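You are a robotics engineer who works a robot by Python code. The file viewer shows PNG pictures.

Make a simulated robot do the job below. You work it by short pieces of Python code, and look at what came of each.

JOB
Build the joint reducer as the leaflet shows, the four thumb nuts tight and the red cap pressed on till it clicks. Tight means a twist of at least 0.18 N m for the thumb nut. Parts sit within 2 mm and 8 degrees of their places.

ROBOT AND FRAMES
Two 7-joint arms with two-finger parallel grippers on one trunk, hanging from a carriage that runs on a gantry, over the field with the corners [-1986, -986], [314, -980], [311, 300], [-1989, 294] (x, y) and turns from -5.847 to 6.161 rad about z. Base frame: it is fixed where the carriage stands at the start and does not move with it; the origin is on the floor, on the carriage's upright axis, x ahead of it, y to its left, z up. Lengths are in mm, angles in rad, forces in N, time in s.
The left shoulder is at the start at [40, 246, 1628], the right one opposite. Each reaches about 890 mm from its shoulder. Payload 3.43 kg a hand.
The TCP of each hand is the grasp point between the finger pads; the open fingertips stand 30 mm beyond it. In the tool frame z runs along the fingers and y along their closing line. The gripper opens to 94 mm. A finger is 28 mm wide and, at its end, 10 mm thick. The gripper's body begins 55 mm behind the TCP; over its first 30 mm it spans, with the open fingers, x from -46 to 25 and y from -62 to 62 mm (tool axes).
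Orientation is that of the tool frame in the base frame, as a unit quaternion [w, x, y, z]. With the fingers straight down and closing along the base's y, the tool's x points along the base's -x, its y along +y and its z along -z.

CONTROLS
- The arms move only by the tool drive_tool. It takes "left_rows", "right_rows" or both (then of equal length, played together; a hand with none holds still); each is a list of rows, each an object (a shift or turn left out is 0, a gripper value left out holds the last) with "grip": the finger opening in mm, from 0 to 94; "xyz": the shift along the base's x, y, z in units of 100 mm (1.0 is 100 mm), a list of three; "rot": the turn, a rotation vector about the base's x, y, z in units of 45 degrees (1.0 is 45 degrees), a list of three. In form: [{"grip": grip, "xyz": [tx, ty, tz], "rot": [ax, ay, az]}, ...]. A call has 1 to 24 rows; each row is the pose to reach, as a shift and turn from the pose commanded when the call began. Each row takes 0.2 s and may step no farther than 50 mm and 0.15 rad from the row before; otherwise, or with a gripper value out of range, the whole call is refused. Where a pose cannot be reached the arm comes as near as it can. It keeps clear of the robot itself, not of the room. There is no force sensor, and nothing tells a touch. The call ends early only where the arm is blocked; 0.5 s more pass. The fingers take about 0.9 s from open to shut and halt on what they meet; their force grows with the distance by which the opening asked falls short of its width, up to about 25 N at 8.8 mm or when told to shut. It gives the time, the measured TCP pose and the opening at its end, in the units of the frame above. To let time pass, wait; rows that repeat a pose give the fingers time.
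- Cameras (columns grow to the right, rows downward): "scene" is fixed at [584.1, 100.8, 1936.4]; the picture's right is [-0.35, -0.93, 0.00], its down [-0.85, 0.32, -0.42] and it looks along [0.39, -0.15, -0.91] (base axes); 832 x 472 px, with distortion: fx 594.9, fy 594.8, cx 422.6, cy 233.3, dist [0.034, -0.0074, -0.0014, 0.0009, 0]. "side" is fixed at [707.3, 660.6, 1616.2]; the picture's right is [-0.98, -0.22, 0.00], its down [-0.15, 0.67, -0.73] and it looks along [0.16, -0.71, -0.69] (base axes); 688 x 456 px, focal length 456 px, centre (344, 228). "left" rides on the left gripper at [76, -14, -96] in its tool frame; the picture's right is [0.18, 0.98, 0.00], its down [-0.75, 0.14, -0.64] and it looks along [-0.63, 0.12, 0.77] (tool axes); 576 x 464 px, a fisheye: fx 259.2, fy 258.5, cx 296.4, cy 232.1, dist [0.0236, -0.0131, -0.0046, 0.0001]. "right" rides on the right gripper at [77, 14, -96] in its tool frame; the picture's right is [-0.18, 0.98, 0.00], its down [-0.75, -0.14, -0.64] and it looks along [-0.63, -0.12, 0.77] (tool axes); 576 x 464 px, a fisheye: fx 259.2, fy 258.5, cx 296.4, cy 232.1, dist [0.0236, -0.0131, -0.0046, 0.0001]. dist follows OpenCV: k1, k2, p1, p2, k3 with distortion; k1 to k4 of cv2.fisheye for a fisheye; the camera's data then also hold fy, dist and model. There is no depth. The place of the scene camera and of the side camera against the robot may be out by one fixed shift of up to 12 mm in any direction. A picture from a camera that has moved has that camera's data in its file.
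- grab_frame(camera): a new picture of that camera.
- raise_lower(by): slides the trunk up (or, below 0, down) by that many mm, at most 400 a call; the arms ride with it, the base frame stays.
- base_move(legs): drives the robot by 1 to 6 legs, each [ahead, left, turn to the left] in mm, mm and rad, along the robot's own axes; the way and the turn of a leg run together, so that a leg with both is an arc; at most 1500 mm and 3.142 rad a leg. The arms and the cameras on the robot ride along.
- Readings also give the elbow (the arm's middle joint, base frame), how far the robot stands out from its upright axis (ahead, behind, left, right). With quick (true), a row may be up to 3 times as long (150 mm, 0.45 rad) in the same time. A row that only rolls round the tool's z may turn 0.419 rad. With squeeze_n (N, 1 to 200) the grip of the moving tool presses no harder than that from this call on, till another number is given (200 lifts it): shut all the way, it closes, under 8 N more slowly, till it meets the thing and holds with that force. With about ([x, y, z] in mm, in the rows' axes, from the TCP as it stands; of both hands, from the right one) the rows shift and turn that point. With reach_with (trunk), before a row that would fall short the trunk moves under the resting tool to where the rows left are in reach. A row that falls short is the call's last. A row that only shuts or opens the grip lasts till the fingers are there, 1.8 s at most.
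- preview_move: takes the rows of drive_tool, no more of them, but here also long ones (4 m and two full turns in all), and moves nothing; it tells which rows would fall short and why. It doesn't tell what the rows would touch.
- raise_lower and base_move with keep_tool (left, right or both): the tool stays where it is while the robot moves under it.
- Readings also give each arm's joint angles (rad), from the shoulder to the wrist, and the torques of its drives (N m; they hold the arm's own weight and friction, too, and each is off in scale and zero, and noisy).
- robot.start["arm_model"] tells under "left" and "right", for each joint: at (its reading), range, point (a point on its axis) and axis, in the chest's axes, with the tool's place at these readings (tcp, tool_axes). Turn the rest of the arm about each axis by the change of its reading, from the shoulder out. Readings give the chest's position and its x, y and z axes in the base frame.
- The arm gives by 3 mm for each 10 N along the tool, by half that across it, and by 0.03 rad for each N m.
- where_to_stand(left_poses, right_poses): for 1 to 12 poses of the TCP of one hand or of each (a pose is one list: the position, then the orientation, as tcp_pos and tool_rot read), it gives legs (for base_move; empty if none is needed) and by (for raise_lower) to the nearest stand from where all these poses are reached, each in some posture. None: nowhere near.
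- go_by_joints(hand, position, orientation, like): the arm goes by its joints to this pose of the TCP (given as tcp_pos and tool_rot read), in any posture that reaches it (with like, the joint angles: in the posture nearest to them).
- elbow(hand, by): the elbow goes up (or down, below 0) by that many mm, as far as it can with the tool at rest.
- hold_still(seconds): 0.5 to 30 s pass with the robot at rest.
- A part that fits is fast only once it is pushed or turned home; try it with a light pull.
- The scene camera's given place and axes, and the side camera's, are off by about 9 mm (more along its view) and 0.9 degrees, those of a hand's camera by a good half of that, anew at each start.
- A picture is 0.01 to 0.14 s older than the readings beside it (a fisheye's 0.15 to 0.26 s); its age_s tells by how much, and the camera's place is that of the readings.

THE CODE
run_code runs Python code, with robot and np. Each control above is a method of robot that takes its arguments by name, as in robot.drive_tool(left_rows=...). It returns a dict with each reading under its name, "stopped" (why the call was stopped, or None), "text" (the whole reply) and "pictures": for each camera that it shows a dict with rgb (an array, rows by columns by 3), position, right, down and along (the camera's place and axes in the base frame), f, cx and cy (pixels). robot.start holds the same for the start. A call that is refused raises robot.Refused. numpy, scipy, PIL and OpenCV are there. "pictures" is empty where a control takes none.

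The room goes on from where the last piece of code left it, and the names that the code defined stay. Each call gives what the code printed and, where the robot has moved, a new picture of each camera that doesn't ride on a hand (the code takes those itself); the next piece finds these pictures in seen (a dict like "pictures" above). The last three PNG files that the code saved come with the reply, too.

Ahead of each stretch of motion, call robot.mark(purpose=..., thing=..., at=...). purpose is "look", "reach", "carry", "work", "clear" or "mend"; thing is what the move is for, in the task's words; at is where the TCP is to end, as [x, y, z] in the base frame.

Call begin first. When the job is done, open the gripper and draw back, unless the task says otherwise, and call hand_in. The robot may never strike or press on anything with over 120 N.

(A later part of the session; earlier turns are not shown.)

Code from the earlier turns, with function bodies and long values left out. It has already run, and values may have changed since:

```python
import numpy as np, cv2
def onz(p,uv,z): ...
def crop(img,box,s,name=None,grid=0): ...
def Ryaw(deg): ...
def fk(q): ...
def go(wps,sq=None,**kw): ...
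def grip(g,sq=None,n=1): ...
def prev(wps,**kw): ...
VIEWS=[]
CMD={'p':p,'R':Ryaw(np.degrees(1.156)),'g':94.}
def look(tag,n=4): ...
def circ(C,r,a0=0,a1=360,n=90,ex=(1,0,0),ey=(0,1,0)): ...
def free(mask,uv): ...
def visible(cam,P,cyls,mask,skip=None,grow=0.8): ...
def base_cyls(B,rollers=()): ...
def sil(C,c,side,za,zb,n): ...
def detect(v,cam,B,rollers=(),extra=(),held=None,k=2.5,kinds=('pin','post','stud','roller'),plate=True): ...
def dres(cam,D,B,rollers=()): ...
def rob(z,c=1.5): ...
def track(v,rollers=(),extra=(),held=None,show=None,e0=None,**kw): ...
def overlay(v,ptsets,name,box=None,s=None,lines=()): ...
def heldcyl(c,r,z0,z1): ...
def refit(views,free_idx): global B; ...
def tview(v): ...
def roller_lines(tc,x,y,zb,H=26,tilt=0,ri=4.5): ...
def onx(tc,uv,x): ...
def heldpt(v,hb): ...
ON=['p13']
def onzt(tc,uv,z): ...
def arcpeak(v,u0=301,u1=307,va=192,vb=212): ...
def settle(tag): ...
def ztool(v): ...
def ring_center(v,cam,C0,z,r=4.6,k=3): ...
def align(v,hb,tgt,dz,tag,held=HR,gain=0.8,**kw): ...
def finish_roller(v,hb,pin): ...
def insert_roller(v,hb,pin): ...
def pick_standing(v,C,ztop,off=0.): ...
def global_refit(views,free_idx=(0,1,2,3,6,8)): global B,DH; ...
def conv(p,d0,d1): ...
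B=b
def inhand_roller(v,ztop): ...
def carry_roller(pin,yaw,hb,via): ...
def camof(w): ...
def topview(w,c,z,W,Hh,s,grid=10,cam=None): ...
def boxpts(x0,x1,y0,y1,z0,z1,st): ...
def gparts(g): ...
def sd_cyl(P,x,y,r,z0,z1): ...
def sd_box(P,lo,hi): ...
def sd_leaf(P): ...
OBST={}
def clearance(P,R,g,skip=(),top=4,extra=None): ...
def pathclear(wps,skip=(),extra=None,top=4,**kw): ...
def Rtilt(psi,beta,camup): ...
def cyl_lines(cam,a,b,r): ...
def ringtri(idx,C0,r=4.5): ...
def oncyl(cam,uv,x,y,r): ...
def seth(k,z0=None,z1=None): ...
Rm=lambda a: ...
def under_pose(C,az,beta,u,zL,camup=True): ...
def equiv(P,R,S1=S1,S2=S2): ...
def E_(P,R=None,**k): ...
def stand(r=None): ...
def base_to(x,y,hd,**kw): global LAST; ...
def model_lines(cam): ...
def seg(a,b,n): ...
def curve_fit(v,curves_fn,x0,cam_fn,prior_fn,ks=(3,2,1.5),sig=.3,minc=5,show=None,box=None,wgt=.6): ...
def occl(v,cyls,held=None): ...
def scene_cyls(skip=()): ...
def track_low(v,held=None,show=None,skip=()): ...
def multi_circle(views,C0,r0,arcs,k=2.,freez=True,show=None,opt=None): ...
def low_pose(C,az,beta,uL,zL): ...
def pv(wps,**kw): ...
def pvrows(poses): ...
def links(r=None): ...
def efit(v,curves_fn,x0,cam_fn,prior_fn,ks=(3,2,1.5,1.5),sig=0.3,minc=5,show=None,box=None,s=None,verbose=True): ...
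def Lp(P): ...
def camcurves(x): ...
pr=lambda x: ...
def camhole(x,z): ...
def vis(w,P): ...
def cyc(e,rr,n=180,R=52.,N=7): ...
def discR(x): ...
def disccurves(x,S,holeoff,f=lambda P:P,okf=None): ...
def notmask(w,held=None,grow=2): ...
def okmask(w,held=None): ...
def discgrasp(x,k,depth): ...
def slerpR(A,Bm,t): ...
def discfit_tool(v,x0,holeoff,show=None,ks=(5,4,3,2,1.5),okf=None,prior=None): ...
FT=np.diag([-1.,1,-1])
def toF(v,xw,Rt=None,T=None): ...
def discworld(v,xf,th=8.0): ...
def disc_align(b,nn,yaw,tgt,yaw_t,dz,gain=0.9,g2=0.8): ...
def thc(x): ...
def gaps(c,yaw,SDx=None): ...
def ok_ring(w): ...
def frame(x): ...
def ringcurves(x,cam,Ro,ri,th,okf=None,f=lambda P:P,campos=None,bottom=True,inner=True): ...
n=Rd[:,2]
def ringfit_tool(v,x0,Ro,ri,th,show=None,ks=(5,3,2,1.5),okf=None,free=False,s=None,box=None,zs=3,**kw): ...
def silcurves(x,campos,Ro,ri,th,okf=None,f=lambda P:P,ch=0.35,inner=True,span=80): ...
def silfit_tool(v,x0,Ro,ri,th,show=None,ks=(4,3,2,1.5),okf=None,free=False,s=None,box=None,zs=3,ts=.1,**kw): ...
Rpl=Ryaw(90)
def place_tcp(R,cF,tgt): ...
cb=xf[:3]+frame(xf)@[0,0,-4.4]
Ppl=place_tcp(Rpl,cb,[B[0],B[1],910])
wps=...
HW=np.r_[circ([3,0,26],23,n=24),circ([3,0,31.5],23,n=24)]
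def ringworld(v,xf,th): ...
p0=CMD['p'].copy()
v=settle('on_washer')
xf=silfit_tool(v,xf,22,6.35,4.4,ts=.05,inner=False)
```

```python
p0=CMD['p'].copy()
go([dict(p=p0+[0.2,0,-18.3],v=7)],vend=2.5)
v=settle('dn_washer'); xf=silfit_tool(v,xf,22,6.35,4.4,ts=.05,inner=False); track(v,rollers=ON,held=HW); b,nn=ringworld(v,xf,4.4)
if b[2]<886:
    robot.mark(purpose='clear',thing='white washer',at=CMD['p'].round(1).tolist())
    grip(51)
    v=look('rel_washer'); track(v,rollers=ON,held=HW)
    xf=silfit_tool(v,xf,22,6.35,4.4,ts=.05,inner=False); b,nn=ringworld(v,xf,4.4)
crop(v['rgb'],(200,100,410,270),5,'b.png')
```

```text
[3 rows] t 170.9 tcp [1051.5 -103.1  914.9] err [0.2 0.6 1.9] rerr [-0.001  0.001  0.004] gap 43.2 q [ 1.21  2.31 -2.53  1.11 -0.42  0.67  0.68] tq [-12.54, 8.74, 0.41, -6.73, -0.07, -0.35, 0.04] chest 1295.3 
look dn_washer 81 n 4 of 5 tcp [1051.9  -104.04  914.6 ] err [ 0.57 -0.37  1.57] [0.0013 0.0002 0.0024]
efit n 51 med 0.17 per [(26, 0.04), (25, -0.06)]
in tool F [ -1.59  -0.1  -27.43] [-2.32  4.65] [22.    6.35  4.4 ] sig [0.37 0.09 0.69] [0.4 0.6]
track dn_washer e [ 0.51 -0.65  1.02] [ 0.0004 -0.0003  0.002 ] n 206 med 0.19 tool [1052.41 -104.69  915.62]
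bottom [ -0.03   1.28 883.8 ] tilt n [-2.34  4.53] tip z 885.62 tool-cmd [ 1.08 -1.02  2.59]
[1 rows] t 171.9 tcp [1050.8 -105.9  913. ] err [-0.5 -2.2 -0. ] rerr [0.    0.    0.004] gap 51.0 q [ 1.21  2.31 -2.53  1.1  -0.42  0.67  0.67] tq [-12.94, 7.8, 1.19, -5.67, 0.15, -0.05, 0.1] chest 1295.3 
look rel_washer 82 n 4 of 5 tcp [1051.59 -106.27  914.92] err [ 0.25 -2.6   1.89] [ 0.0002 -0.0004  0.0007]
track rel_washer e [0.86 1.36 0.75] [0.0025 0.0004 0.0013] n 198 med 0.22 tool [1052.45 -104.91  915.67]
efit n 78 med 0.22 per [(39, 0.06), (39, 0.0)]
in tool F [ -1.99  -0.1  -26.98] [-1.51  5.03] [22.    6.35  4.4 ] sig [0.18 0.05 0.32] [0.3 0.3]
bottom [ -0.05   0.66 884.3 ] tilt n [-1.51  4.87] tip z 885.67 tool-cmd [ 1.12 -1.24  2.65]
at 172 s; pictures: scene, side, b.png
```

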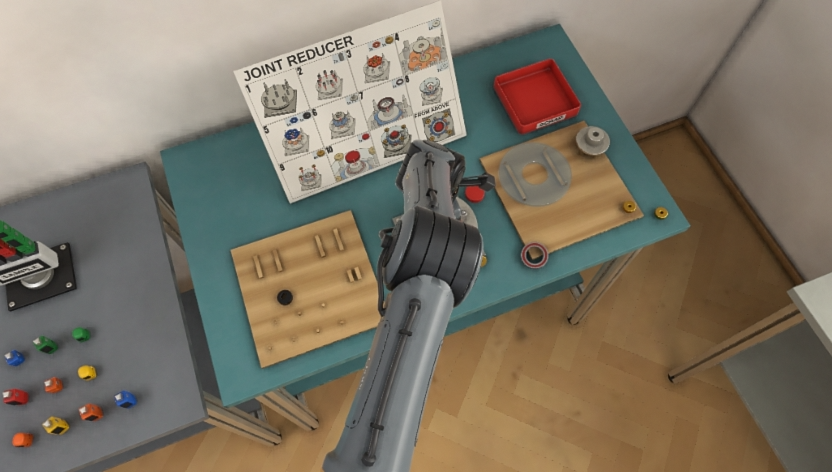

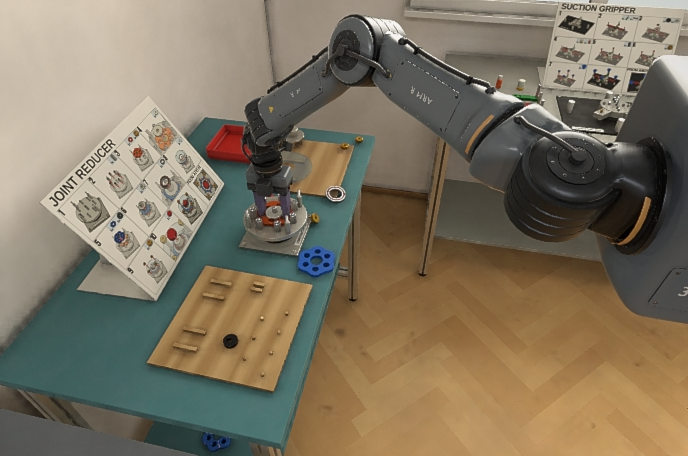

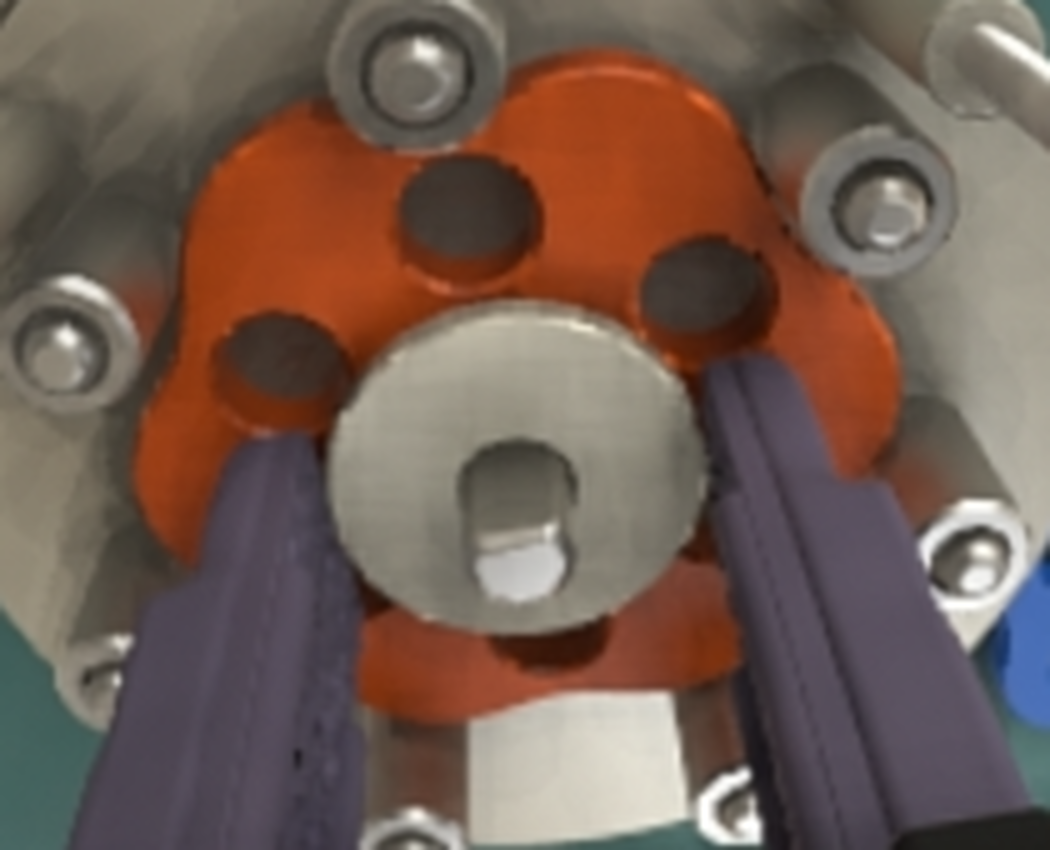

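```python
def bcamcurves(x,campos,sgn,f=lambda P:P,okf=None,S=(15.0,3.0,6.6,4.2,10.0),bottom=True,hole=True):
    """x: top centre, tilt, azimuth of the flat; hole centre = sgn*e along the flat direction"""
    R0,e,rh,df,th=S; Rm=discR(x); T=lambda P:f(x[:3]+P@Rm.T); o={} if okf is None else dict(ok=okf)
    d=Rm.T@(campos-x[:3]); a=np.degrees(np.arctan2(d[1],d[0])); hc=np.array([sgn*e,0,0.])
    aa=np.degrees(np.arccos(df/rh)); hy=np.sqrt(rh*rh-df*df)
    C=[(T(circ([0,0,-.5],R0,a+95,a+265,44)),o)]
    if bottom: C.append((T(circ([0,0,-th+.6],R0,a-75,a+75,36)),o))
    if hole: C+=[(T(circ(hc+[0,0,-.3],rh+.2,aa+10,350-aa,36)),dict(o,minc=2.5)),(T(seg(hc+[df+.2,-hy*.8,-.3],hc+[df+.2,hy*.8,-.3],14)),dict(o,minc=2.5))]
    return C
for i in (76,77,62):
    w=VIEWS[i]; cam=camof(w); okf=okmask(w)
    x0=np.r_[1039.5,225,838,0,0,np.radians(45)]
    x,sg=efit(w,lambda x:bcamcurves(x,cam['position'],1,okf=okf),x0,lambda x:cam,lambda x:np.r_[(x[2]-838)/3,x[3:5]/.003],ks=(4,3,2,1.5),show={76:'a.png',77:'b.png',62:None}[i],s=14)
    print(i,x[:3].round(2),np.degrees(x[3:]).round(1),np.degrees(sg[5]).round(1))
    if i==77: xk=x
cam=camof(VIEWS[76])
for uv in ((280,19),(293,90),(361,44),(371,117)): print(onz(cam,uv,837).round(1))
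```

```text
efit n 95 med 0.13 per [(44, -0.02), (35, 0.02), (10, 0.11), (6, 0.63)]
76 [1039.94  224.84  835.41] [ 0.  0. 48.] 2.3
efit n 109 med 0.13 per [(44, 0.01), (36, 0.07), (25, -0.27), (4, 0.46)]
77 [1038.1   224.99  834.05] [ 0.1 -0.1 41.2] 1.9
efit n 46 med 0.07 per [(28, 0.02), (16, 0.06), None, (2, 0.27)]
62 [1037.1   229.57  833.7 ] [-0.00000000e+00 -0.00000000e+00 -3.05496549e+09] 11.3
[997.  209.8 837. ]
[997.9 256.6 837. ]
[953.1 233.5 837. ]
[954.3 279.6 837. ]
at 172 s; pictures: a.png, b.png
```

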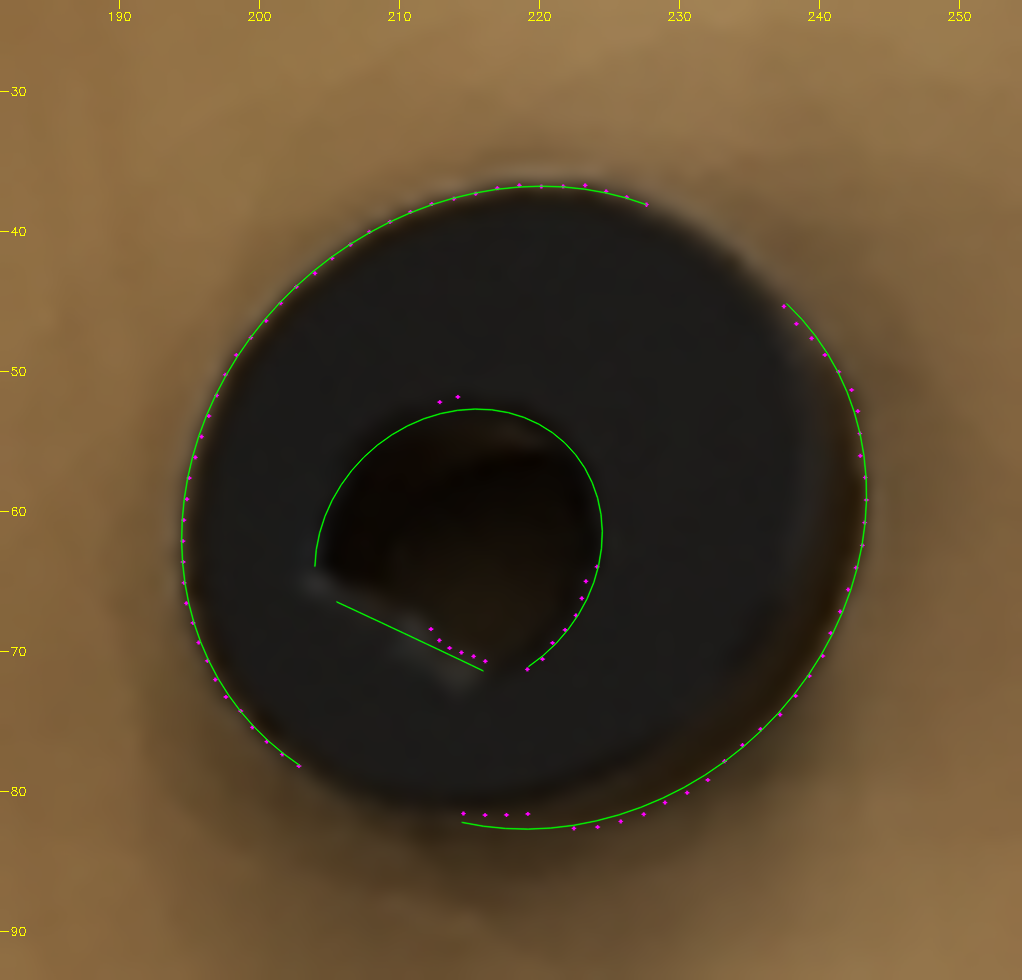

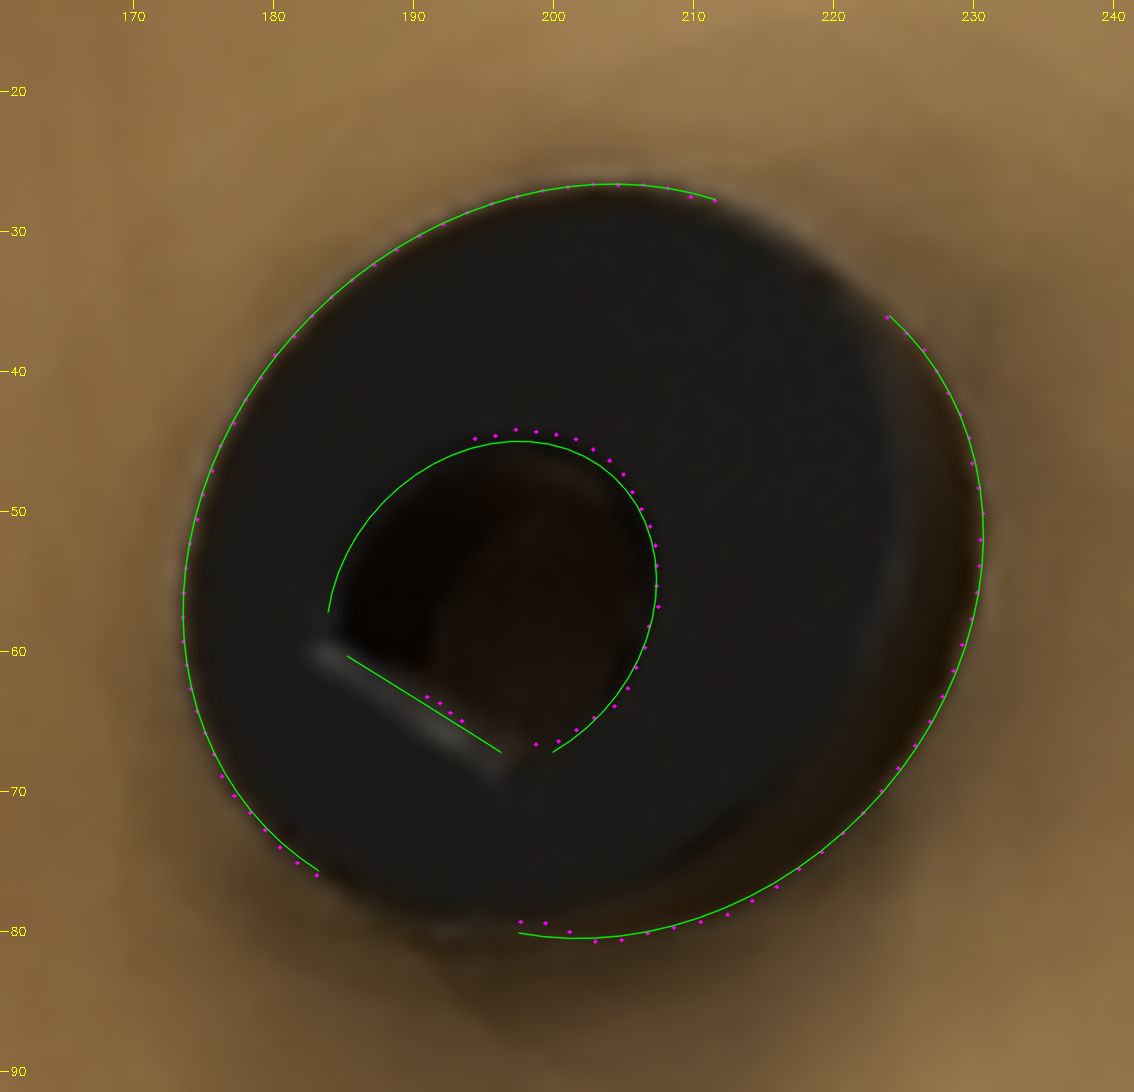

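```python
OBST['washer']=('cyl',B[0],B[1],22,883,887.5)
OBST.pop('pegs',None); OBST['boardL']=('box',[912,40,816],[1178,305,828]); OBST['railsL']=('box',[1092,55,824],[1150,260,838])
for i,(x,y) in enumerate(((997,210),(998,256.6),(953,233.5),(954,279.6),(996,163),(952,187),(951,141))): OBST['peg%d'%i]=('cyl',x,y,4.5,824,840)
Rg=Ryaw(165); Pg=np.array([1039.3,225,838-6.5+30]); Ppre=Pg+[0,0,25]
p0=CMD['p'].copy()
wps=[dict(p=p0+[0,0,58],R=CMD['R'],g=51,r=20,v=25),dict(p=np.array([1043,110,972.]),g=44,r=60),dict(p=Ppre+[0,0,30],R=Rg,g=42,r=20),dict(p=Ppre,R=Rg,v=22)]
prev(wps); print(pathclear(wps,top=5))
prev(wps+[dict(p=Pg),dict(p=Pg+[0,0,110]),dict(p=np.array([B[0],B[1],975]),R=Ryaw(30),turn=np.radians(-135)) if False else dict(p=np.array([B[0],B[1],975]),R=Ryaw(30)),dict(p=np.array([B[0],B[1],918]))],v=150,w=.5)
print(clearance(Pg,Rg,42))
```

```text
20 rows: every row is in reach
[(2.6, 0, 'finger', 'washer'), (5.8, 0, 'finger', 'discO'), (5.8, 0, 'finger', 'p167'), (8.6, 0, 'finger', 'p13'), (10.9, 0, 'finger', 'cam')]
26 rows: every row is in reach
[(3.5, 'finger', 'boardL'), (11.2, 'finger', 'table'), (18.5, 'finger', 'peg0'), (29.6, 'finger', 'peg1')]
at 172 s; pictures: scene, side
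```

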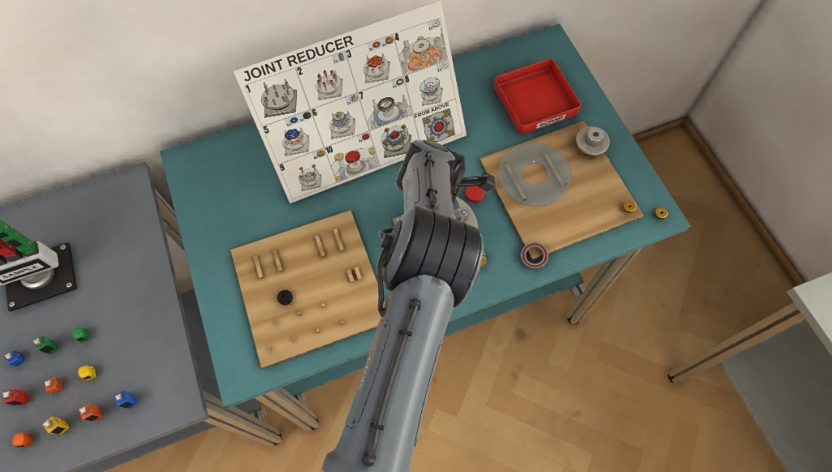

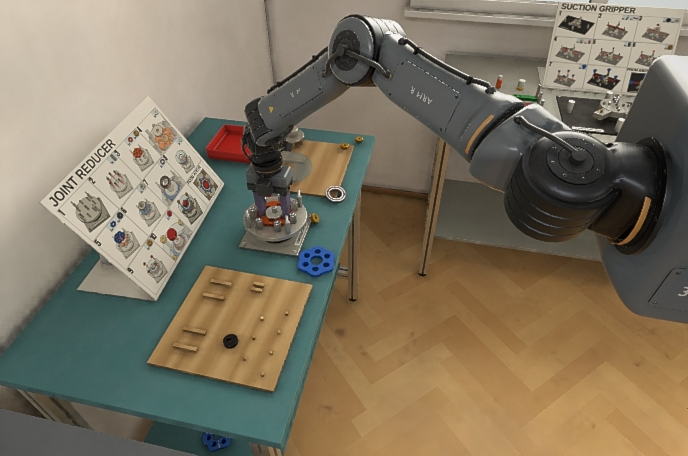

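```python
v=settle('rel_washer2'); track(v,rollers=ON,held=HW)
xf=silfit_tool(v,np.r_[-3,0,-28,0,0],22,6.35,4.4,ts=.1,inner=False,show='a.png'); b,nn=ringworld(v,xf,4.4)
robot.mark(purpose='reach',thing='black cam',at=Pg.round(1).tolist())
go(wps)
v=settle('pre_black')
def lin(v,g=0.6):
    w=dict(v); w['rgbf']=255*(v['rgbf']/255)**g; w['rgb']=np.clip(w['rgbf'],0,255).astype(np.uint8); return w
def bcamfit(v,x0,show=None,ks=(5,3,2,1.5),zs=2,ts=.01,S=(14.85,3.0,6.6,4.2,10.0),**kw):
    w=lin(v); tv=tview(v); okf=okmask(v); cF=tv['position']*[-1,1,-1]; f=lambda P:P*[-1,1,-1]
    x,sg=efit(w,lambda x:bcamcurves(x,cF,1,f=f,okf=okf,S=S,**kw),x0,lambda x:tv,lambda x:np.r_[(x[2]-x0[2])/zs,(x[3:5]-x0[3:5])/ts,(x[5]-x0[5])/.3],ks=ks,show=show,s=16)
    print('in tool F',x[:3].round(2),np.degrees(x[3:]).round(2),'sig',sg[:3].round(2),np.degrees(sg[3:]).round(1)); return x
xf=bcamfit(v,toF(v,np.r_[1039.3,225,838,0,0,np.radians(45)]),show='b.png')
print('world',v['tcp']+v['toolR']@FT@xf[:3])
crop(lin(v)['rgb'],(200,100,410,270),5,'c.png')
```

```text
look rel_washer2 83 n 4 of 5 tcp [1051.59 -106.29  914.91] err [ 0.26 -2.62  1.88] [ 0.     -0.0004  0.0007]
track rel_washer2 e [ 0.8  -0.27  0.73] [ 0.0019  0.0007 -0.    ] n 205 med 0.18 tool [1052.39 -106.55  915.64]
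efit n 76 med 0.21 per [(39, 0.07), (37, -0.08)]
in tool F [ -0.05  -0.32 -28.02] [-0.39  3.03] [22.    6.35  4.4 ] sig [0.18 0.06 0.32] [0.3 0.4]
bottom [  0.01   1.08 883.22] tilt n [-0.38  2.92] tip z 885.64 tool-cmd [ 1.06 -2.88  2.61]
[20 rows] t 176.8 tcp [1039.5  224.7  886.1] err [ 0.2 -0.3 -0.4] rerr [ 0.001 -0.004  0.001] gap 41.7 q [ 0.54  1.99 -1.77  1.58 -0.37  0.35  0.04] tq [-0.7, 19.6, 2.27, -3.37, 0.32, -0.1, 0.18] chest 1295.4 
look pre_black 84 n 4 of 5 tcp [1039.83  224.16  886.74] err [ 0.53 -0.84  0.24] [ 0.0037 -0.0026 -0.0014]
efit n 80 med 0.06 per [(44, 0.02), (26, -0.01), (5, 0.48), (5, 0.32)]
in tool F [  3.15  -1.37 -53.35] [   0.17    0.35 -119.84] sig [0.2  0.08 0.37] [0.5 0.5 3.2]
world [1037.28297924  226.49211585  833.39252069]
at 177 s; pictures: scene, side, a.png, b.png, c.png
```

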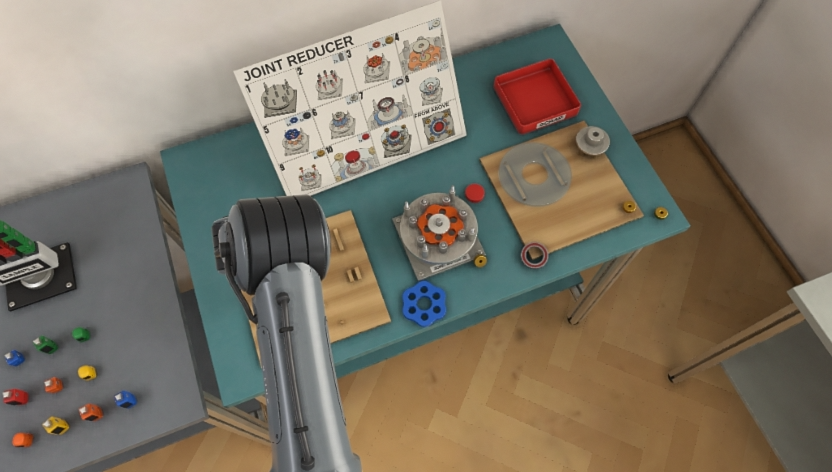

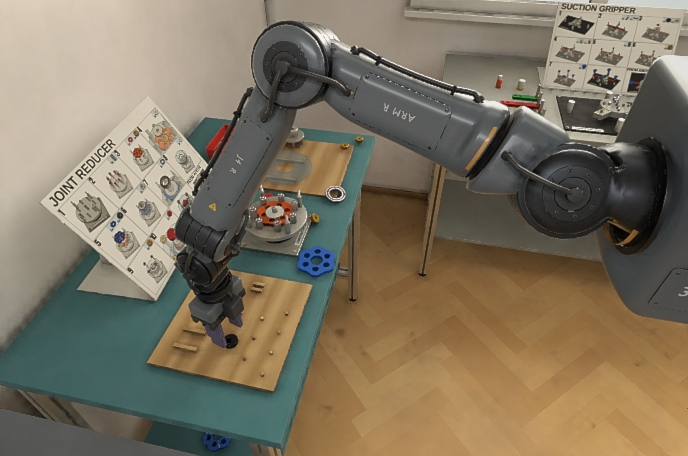

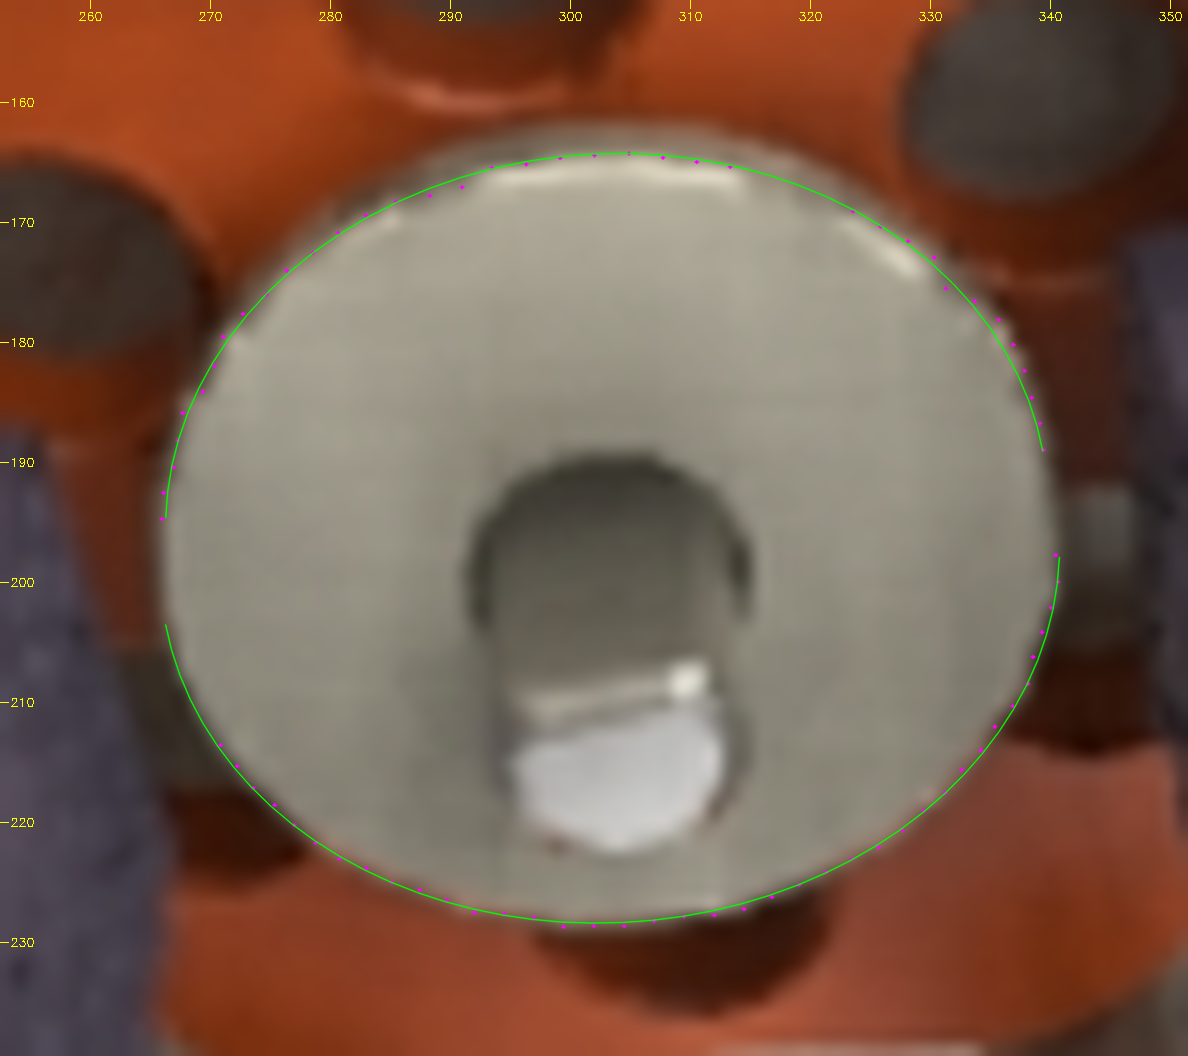

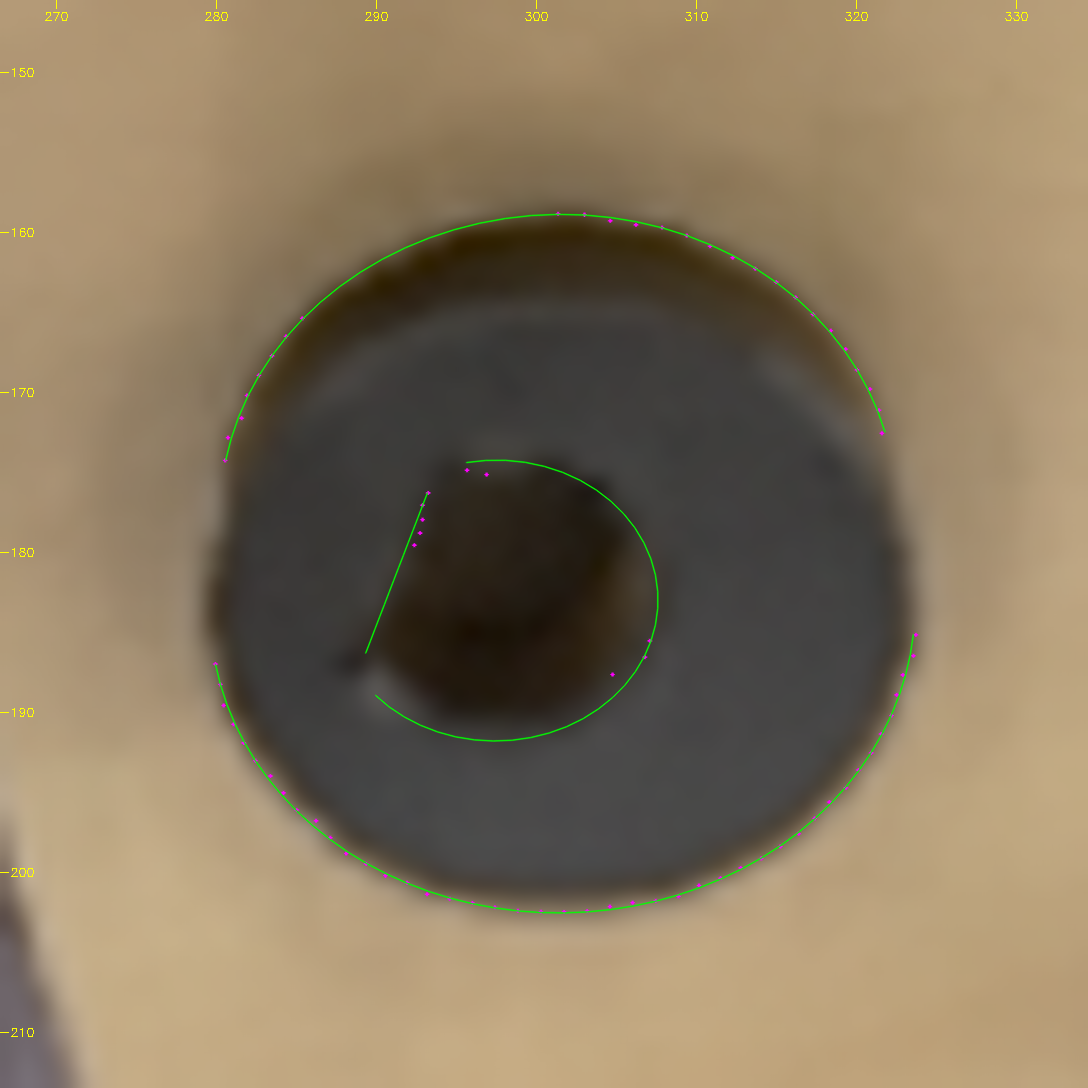

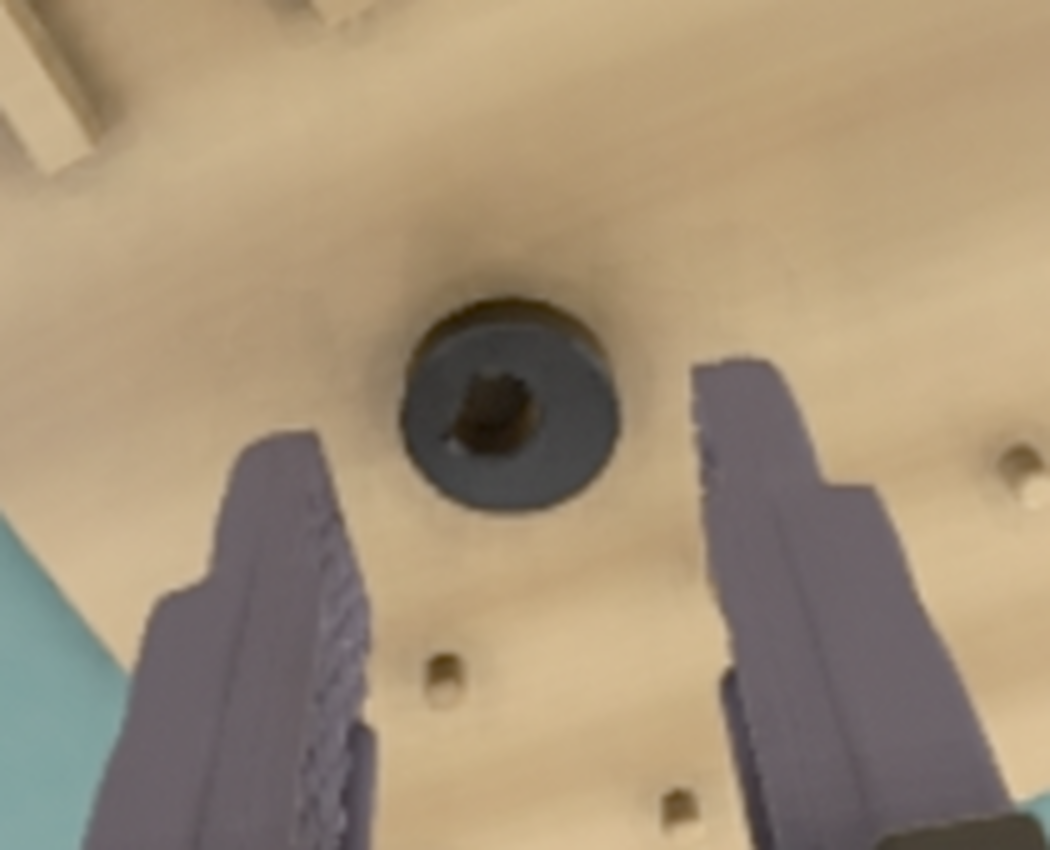

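```python
for g in (1.0,2.2):
    w=lin(v,g); tv=tview(v); okf=okmask(v); cF=tv['position']*[-1,1,-1]; f=lambda P:P*[-1,1,-1]
    x,sg=efit(w,lambda x:bcamcurves(x,cF,1,f=f,okf=okf,S=(15,3,6.6,4.2,10),hole=False),xf,lambda x:tv,lambda x:np.r_[(x[2]+49)/10,x[3:5]/.005,(x[5]-xf[5])/.01],ks=(3,2,1.5),minc=2)
    print(g,x[:3].round(2),v['tcp']+v['toolR']@FT@x[:3])
# with the known height
zt=837.7-v['tcp'][2]
x,sg=efit(v,lambda x:bcamcurves(x,cF,1,f=f,okf=okf,S=(x[6],3,6.6,4.2,10),hole=False),np.r_[xf[:2],zt,xf[3:],14.6],lambda x:tv,lambda x:np.r_[(x[2]-zt)/.01,x[3:5]/.005,(x[5]-xf[5])/.01],ks=(3,2,1.5),minc=2)
print(x.round(2)); xk=x
```

```text
efit n 71 med 0.06 per [(44, 0.0), (27, -0.01)]
1.0 [  3.5   -1.42 -54.05] [1036.95774087  226.63708553  832.6875578 ]
efit n 71 med 0.06 per [(44, -0.01), (27, 0.01)]
2.2 [  2.26  -1.25 -51.69] [1038.10703057  226.14560839  835.05493781]
efit n 71 med 0.06 per [(44, 0.01), (27, -0.01)]
[  0.77  -1.05 -49.04   0.     0.    -2.09  14.48]
at 177 s; pictures: none, as the robot has not moved
```

```python
dP=CMD['R']@FT@(np.array([0.9,-1.05,-49.2])-[0,0,-24.0]); print(dP)
go([dict(p=CMD['p']+dP,v=14)],vend=3)
grip(0)
v=settle('held_black')
w=lin(v,1.0); tv=tview(v); okf=okmask(v)
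x0=np.r_[0,0,-24,0,0,np.radians(-120),14.55]
x,sg=efit(w,lambda x:bcamcurves(x,cF,1,f=f,okf=okf,S=(x[6],3,6.6,4.2,10),hole=False),x0,lambda x:tv,lambda x:np.r_[(x[2]+24)/1,x[3:5]/.005,(x[5]-x0[5])/.01,(x[6]-14.55)/.1],ks=(4,3,2,1.5),minc=2,show='a.png',s=16)
print(x.round(2)); xk=x
crop(lin(v,0.5)['rgb'],(270,165,340,235),14,'b.png')
```

```text
[ -0.59757325   1.24715926 -25.2       ]
[3 rows] t 178.4 tcp [1038.8  225.4  862.1] err [ 0.1 -0.8  0.8] rerr [ 0.001 -0.004 -0.001] gap 41.7 q [ 0.55  1.92 -1.82  1.53 -0.33  0.33  0.06] tq [-0.5, 18.64, 2.02, -3.07, 0.33, -0.12, 0.12] chest 1295.4 
[1 rows] t 179.1 tcp [1038.6  225.6  861.9] err [-0.1 -0.6  0.6] rerr [ 0.001 -0.004 -0.001] gap 28.8 q [ 0.55  1.92 -1.82  1.53 -0.33  0.33  0.06] tq [-0.98, 19.24, 2.39, -3.3, 0.22, 0.0, 0.09] chest 1295.4 
look held_black 85 n 4 of 5 tcp [1039.1   225.53  862.75] err [ 0.4  -0.71  1.45] [ 0.0031 -0.0022 -0.0019]
efit n 26 med 0.06 per [(24, 0.01), (2, 0.1)]
[  0.3    0.08 -24.34   0.     0.    -2.09  14.52]
at 180 s; pictures: scene, side, a.png, b.png
```

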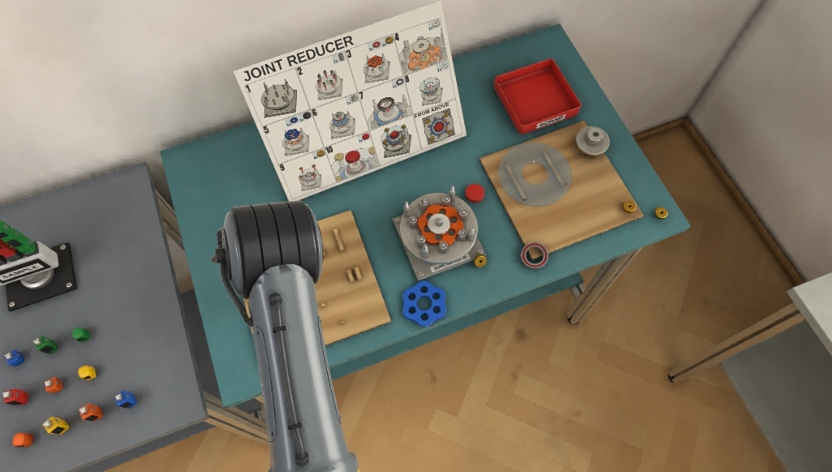

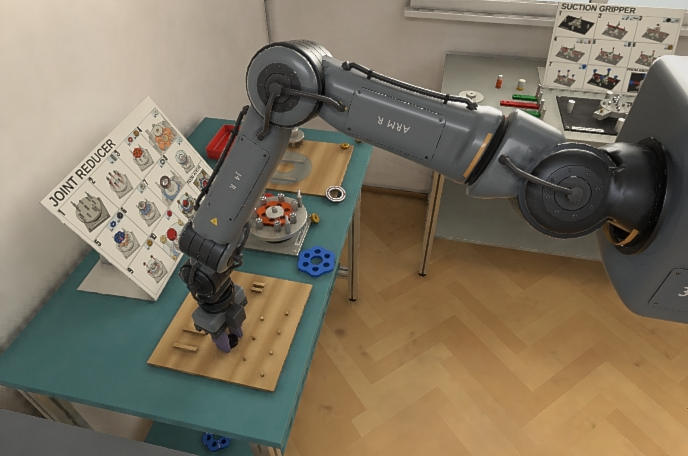

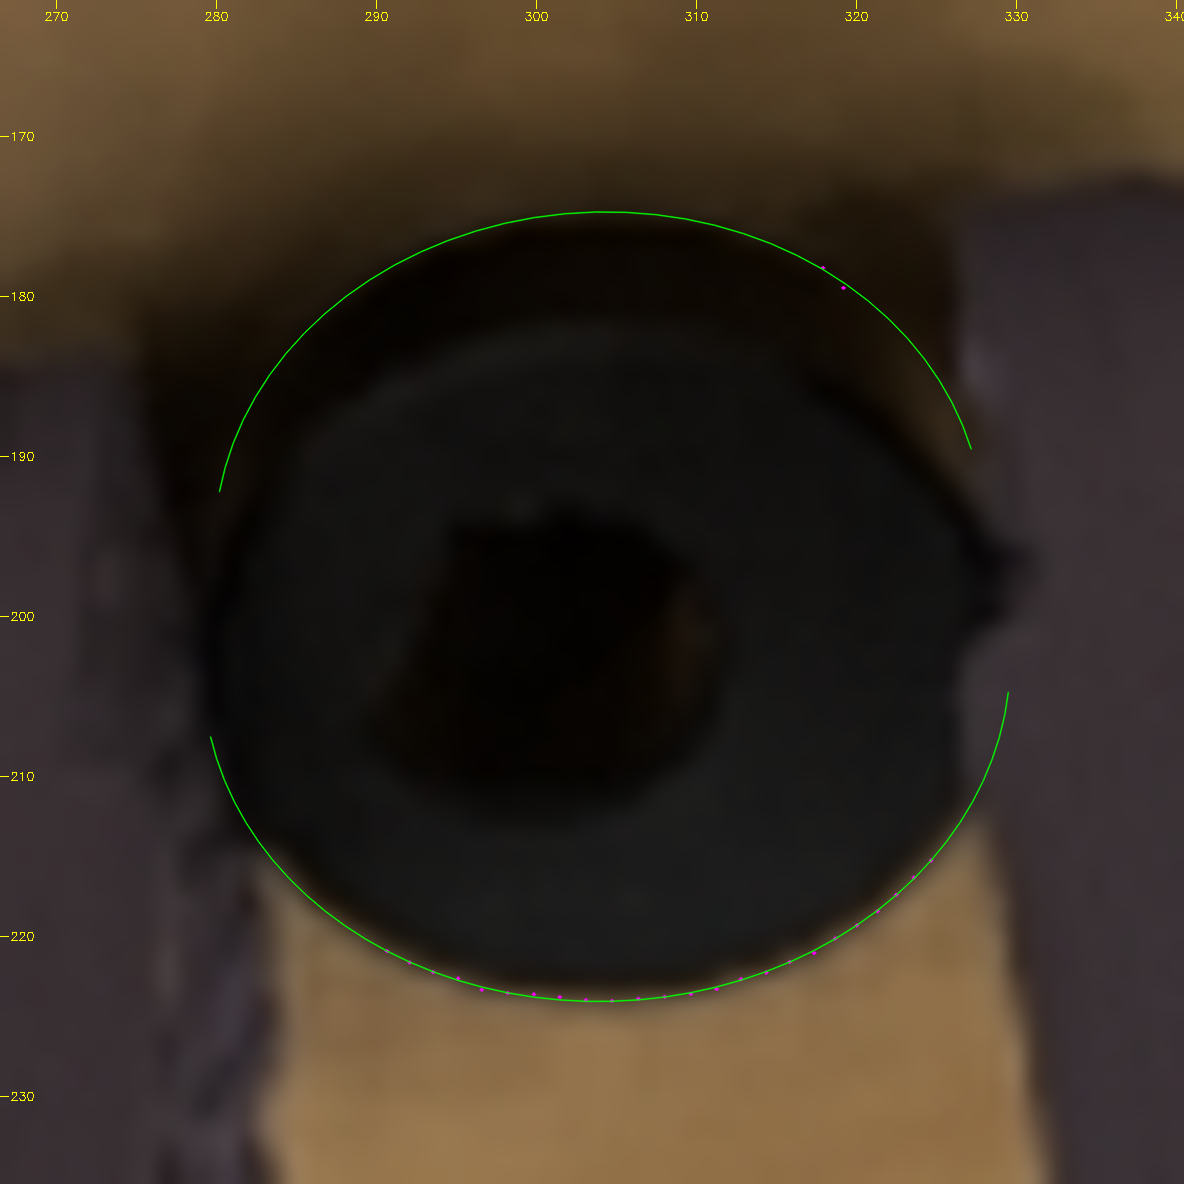

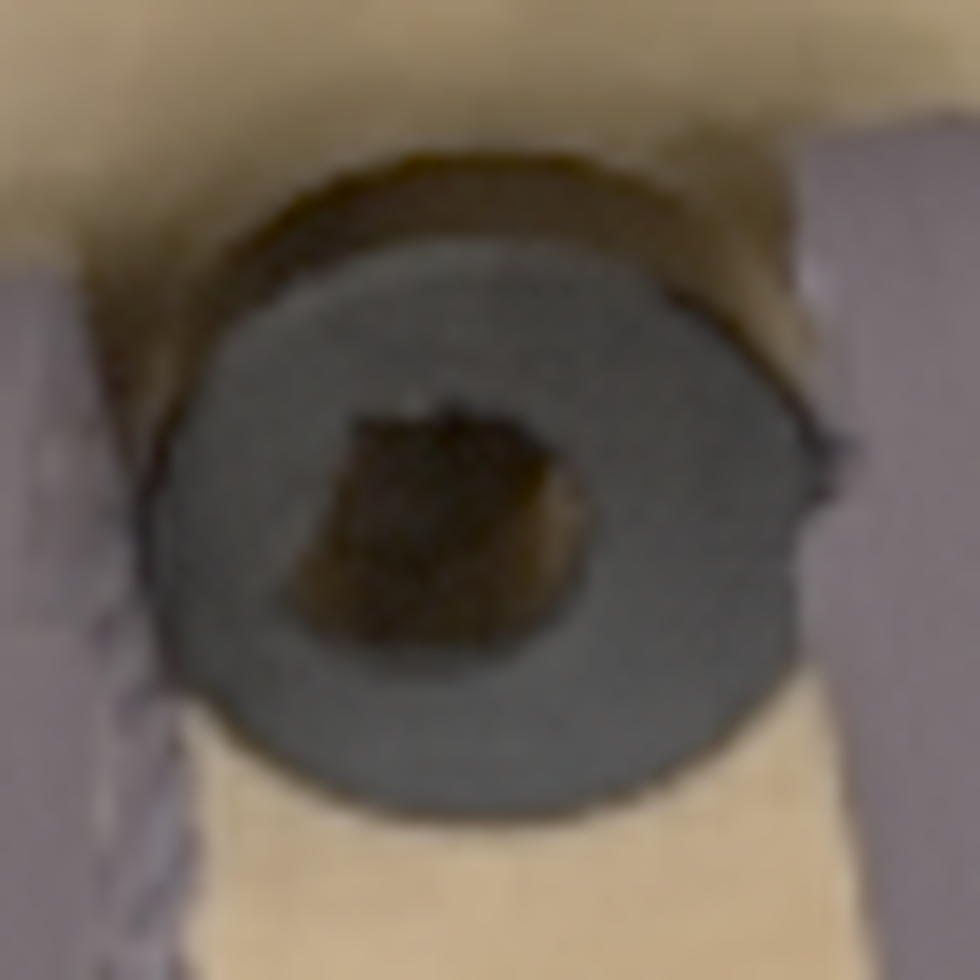

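```python
xf=xk[:6].copy()
def holeF(xf,z,sgn=1): return xf[:3]+discR(xf)@[3.0*sgn,0,z]
Rpl=Ryaw(30); Ppl=place_tcp(Rpl,holeF(xf,-10),[B[0],B[1],911])-[1.1,-0.7,0.7]
p0=CMD['p'].copy()
wps=[dict(p=p0+[0,-3,45],R=Ryaw(158),g=0,r=20,v=22),dict(p=np.array([1043,90,978.]),r=70),dict(p=Ppl+[0,5,33],R=Rpl,r=20),dict(p=Ppl,R=Rpl,v=20)]
prev(wps,w=.148)
HK=np.r_[circ([0,0,23.5],16,n=24),circ([0,0,35],16,n=24)]
print(pathclear([dict(w,g=30) for w in wps],extra=HK,start=(p0,CMD['R'],30),top=5))
robot.mark(purpose='carry',thing='black cam',at=(Ppl-[0,0,23]).round(1).tolist())
go(wps,w=.148,vend=4)
v=settle('hov_black'); track(v,rollers=ON,held=HK)
tv=tview(v); okf=okmask(v)
x,sg=efit(v,lambda x:bcamcurves(x,cF,1,f=f,okf=okf,S=(x[6],3,6.6,4.2,10),hole=False),np.r_[xf,14.55],lambda x:tv,lambda x:np.r_[(x[2]+24.2)/.5,x[3:5]/.005,(x[5]-xf[5])/.01,(x[6]-14.55)/.3],ks=(3,2,1.5),minc=2,show='a.png',s=16)
print(x.round(2))
crop(lin(v,0.55)['rgb'],(270,165,340,235),14,'b.png',grid=10)
crop(v['rgb'],(170,50,440,290),4,'c.png')
```

```text
24 rows: every row is in reach
[(4.0, 0, 'held', 'boardL'), (7.8, 25, 'held', 'shaft'), (9.0, 0, 'finger', 'boardL'), (11.0, 25, 'finger', 'shaft'), (11.7, 0, 'held', 'table')]
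[24 rows] t 184.9 tcp [1050.8 -105.1  944.6] err [-0.6 -0.7 -0. ] rerr [-0.001  0.004  0.005] gap 28.7 q [ 1.27  2.41 -2.3   1.08 -0.78  0.6   1.46] tq [-13.41, 6.7, 3.49, -5.23, 0.29, -0.05, 0.05] chest 1295.7 
look hov_black 86 n 4 of 5 tcp [1052.08 -103.61  945.19] err [0.68 0.76 0.55] [0.0004 0.003  0.0037]
track hov_black e [-0.18 -1.38  0.37] [-0.0007 -0.0002 -0.001 ] n 227 med 0.16 tool [1051.9  -105.    945.56]
efit n 49 med 0.07 per [(24, 0.0), (25, -0.02)]
[  0.31   0.08 -24.27   0.     0.    -2.09  14.44]
at 185 s; pictures: scene, side, a.png, b.png, c.png
```

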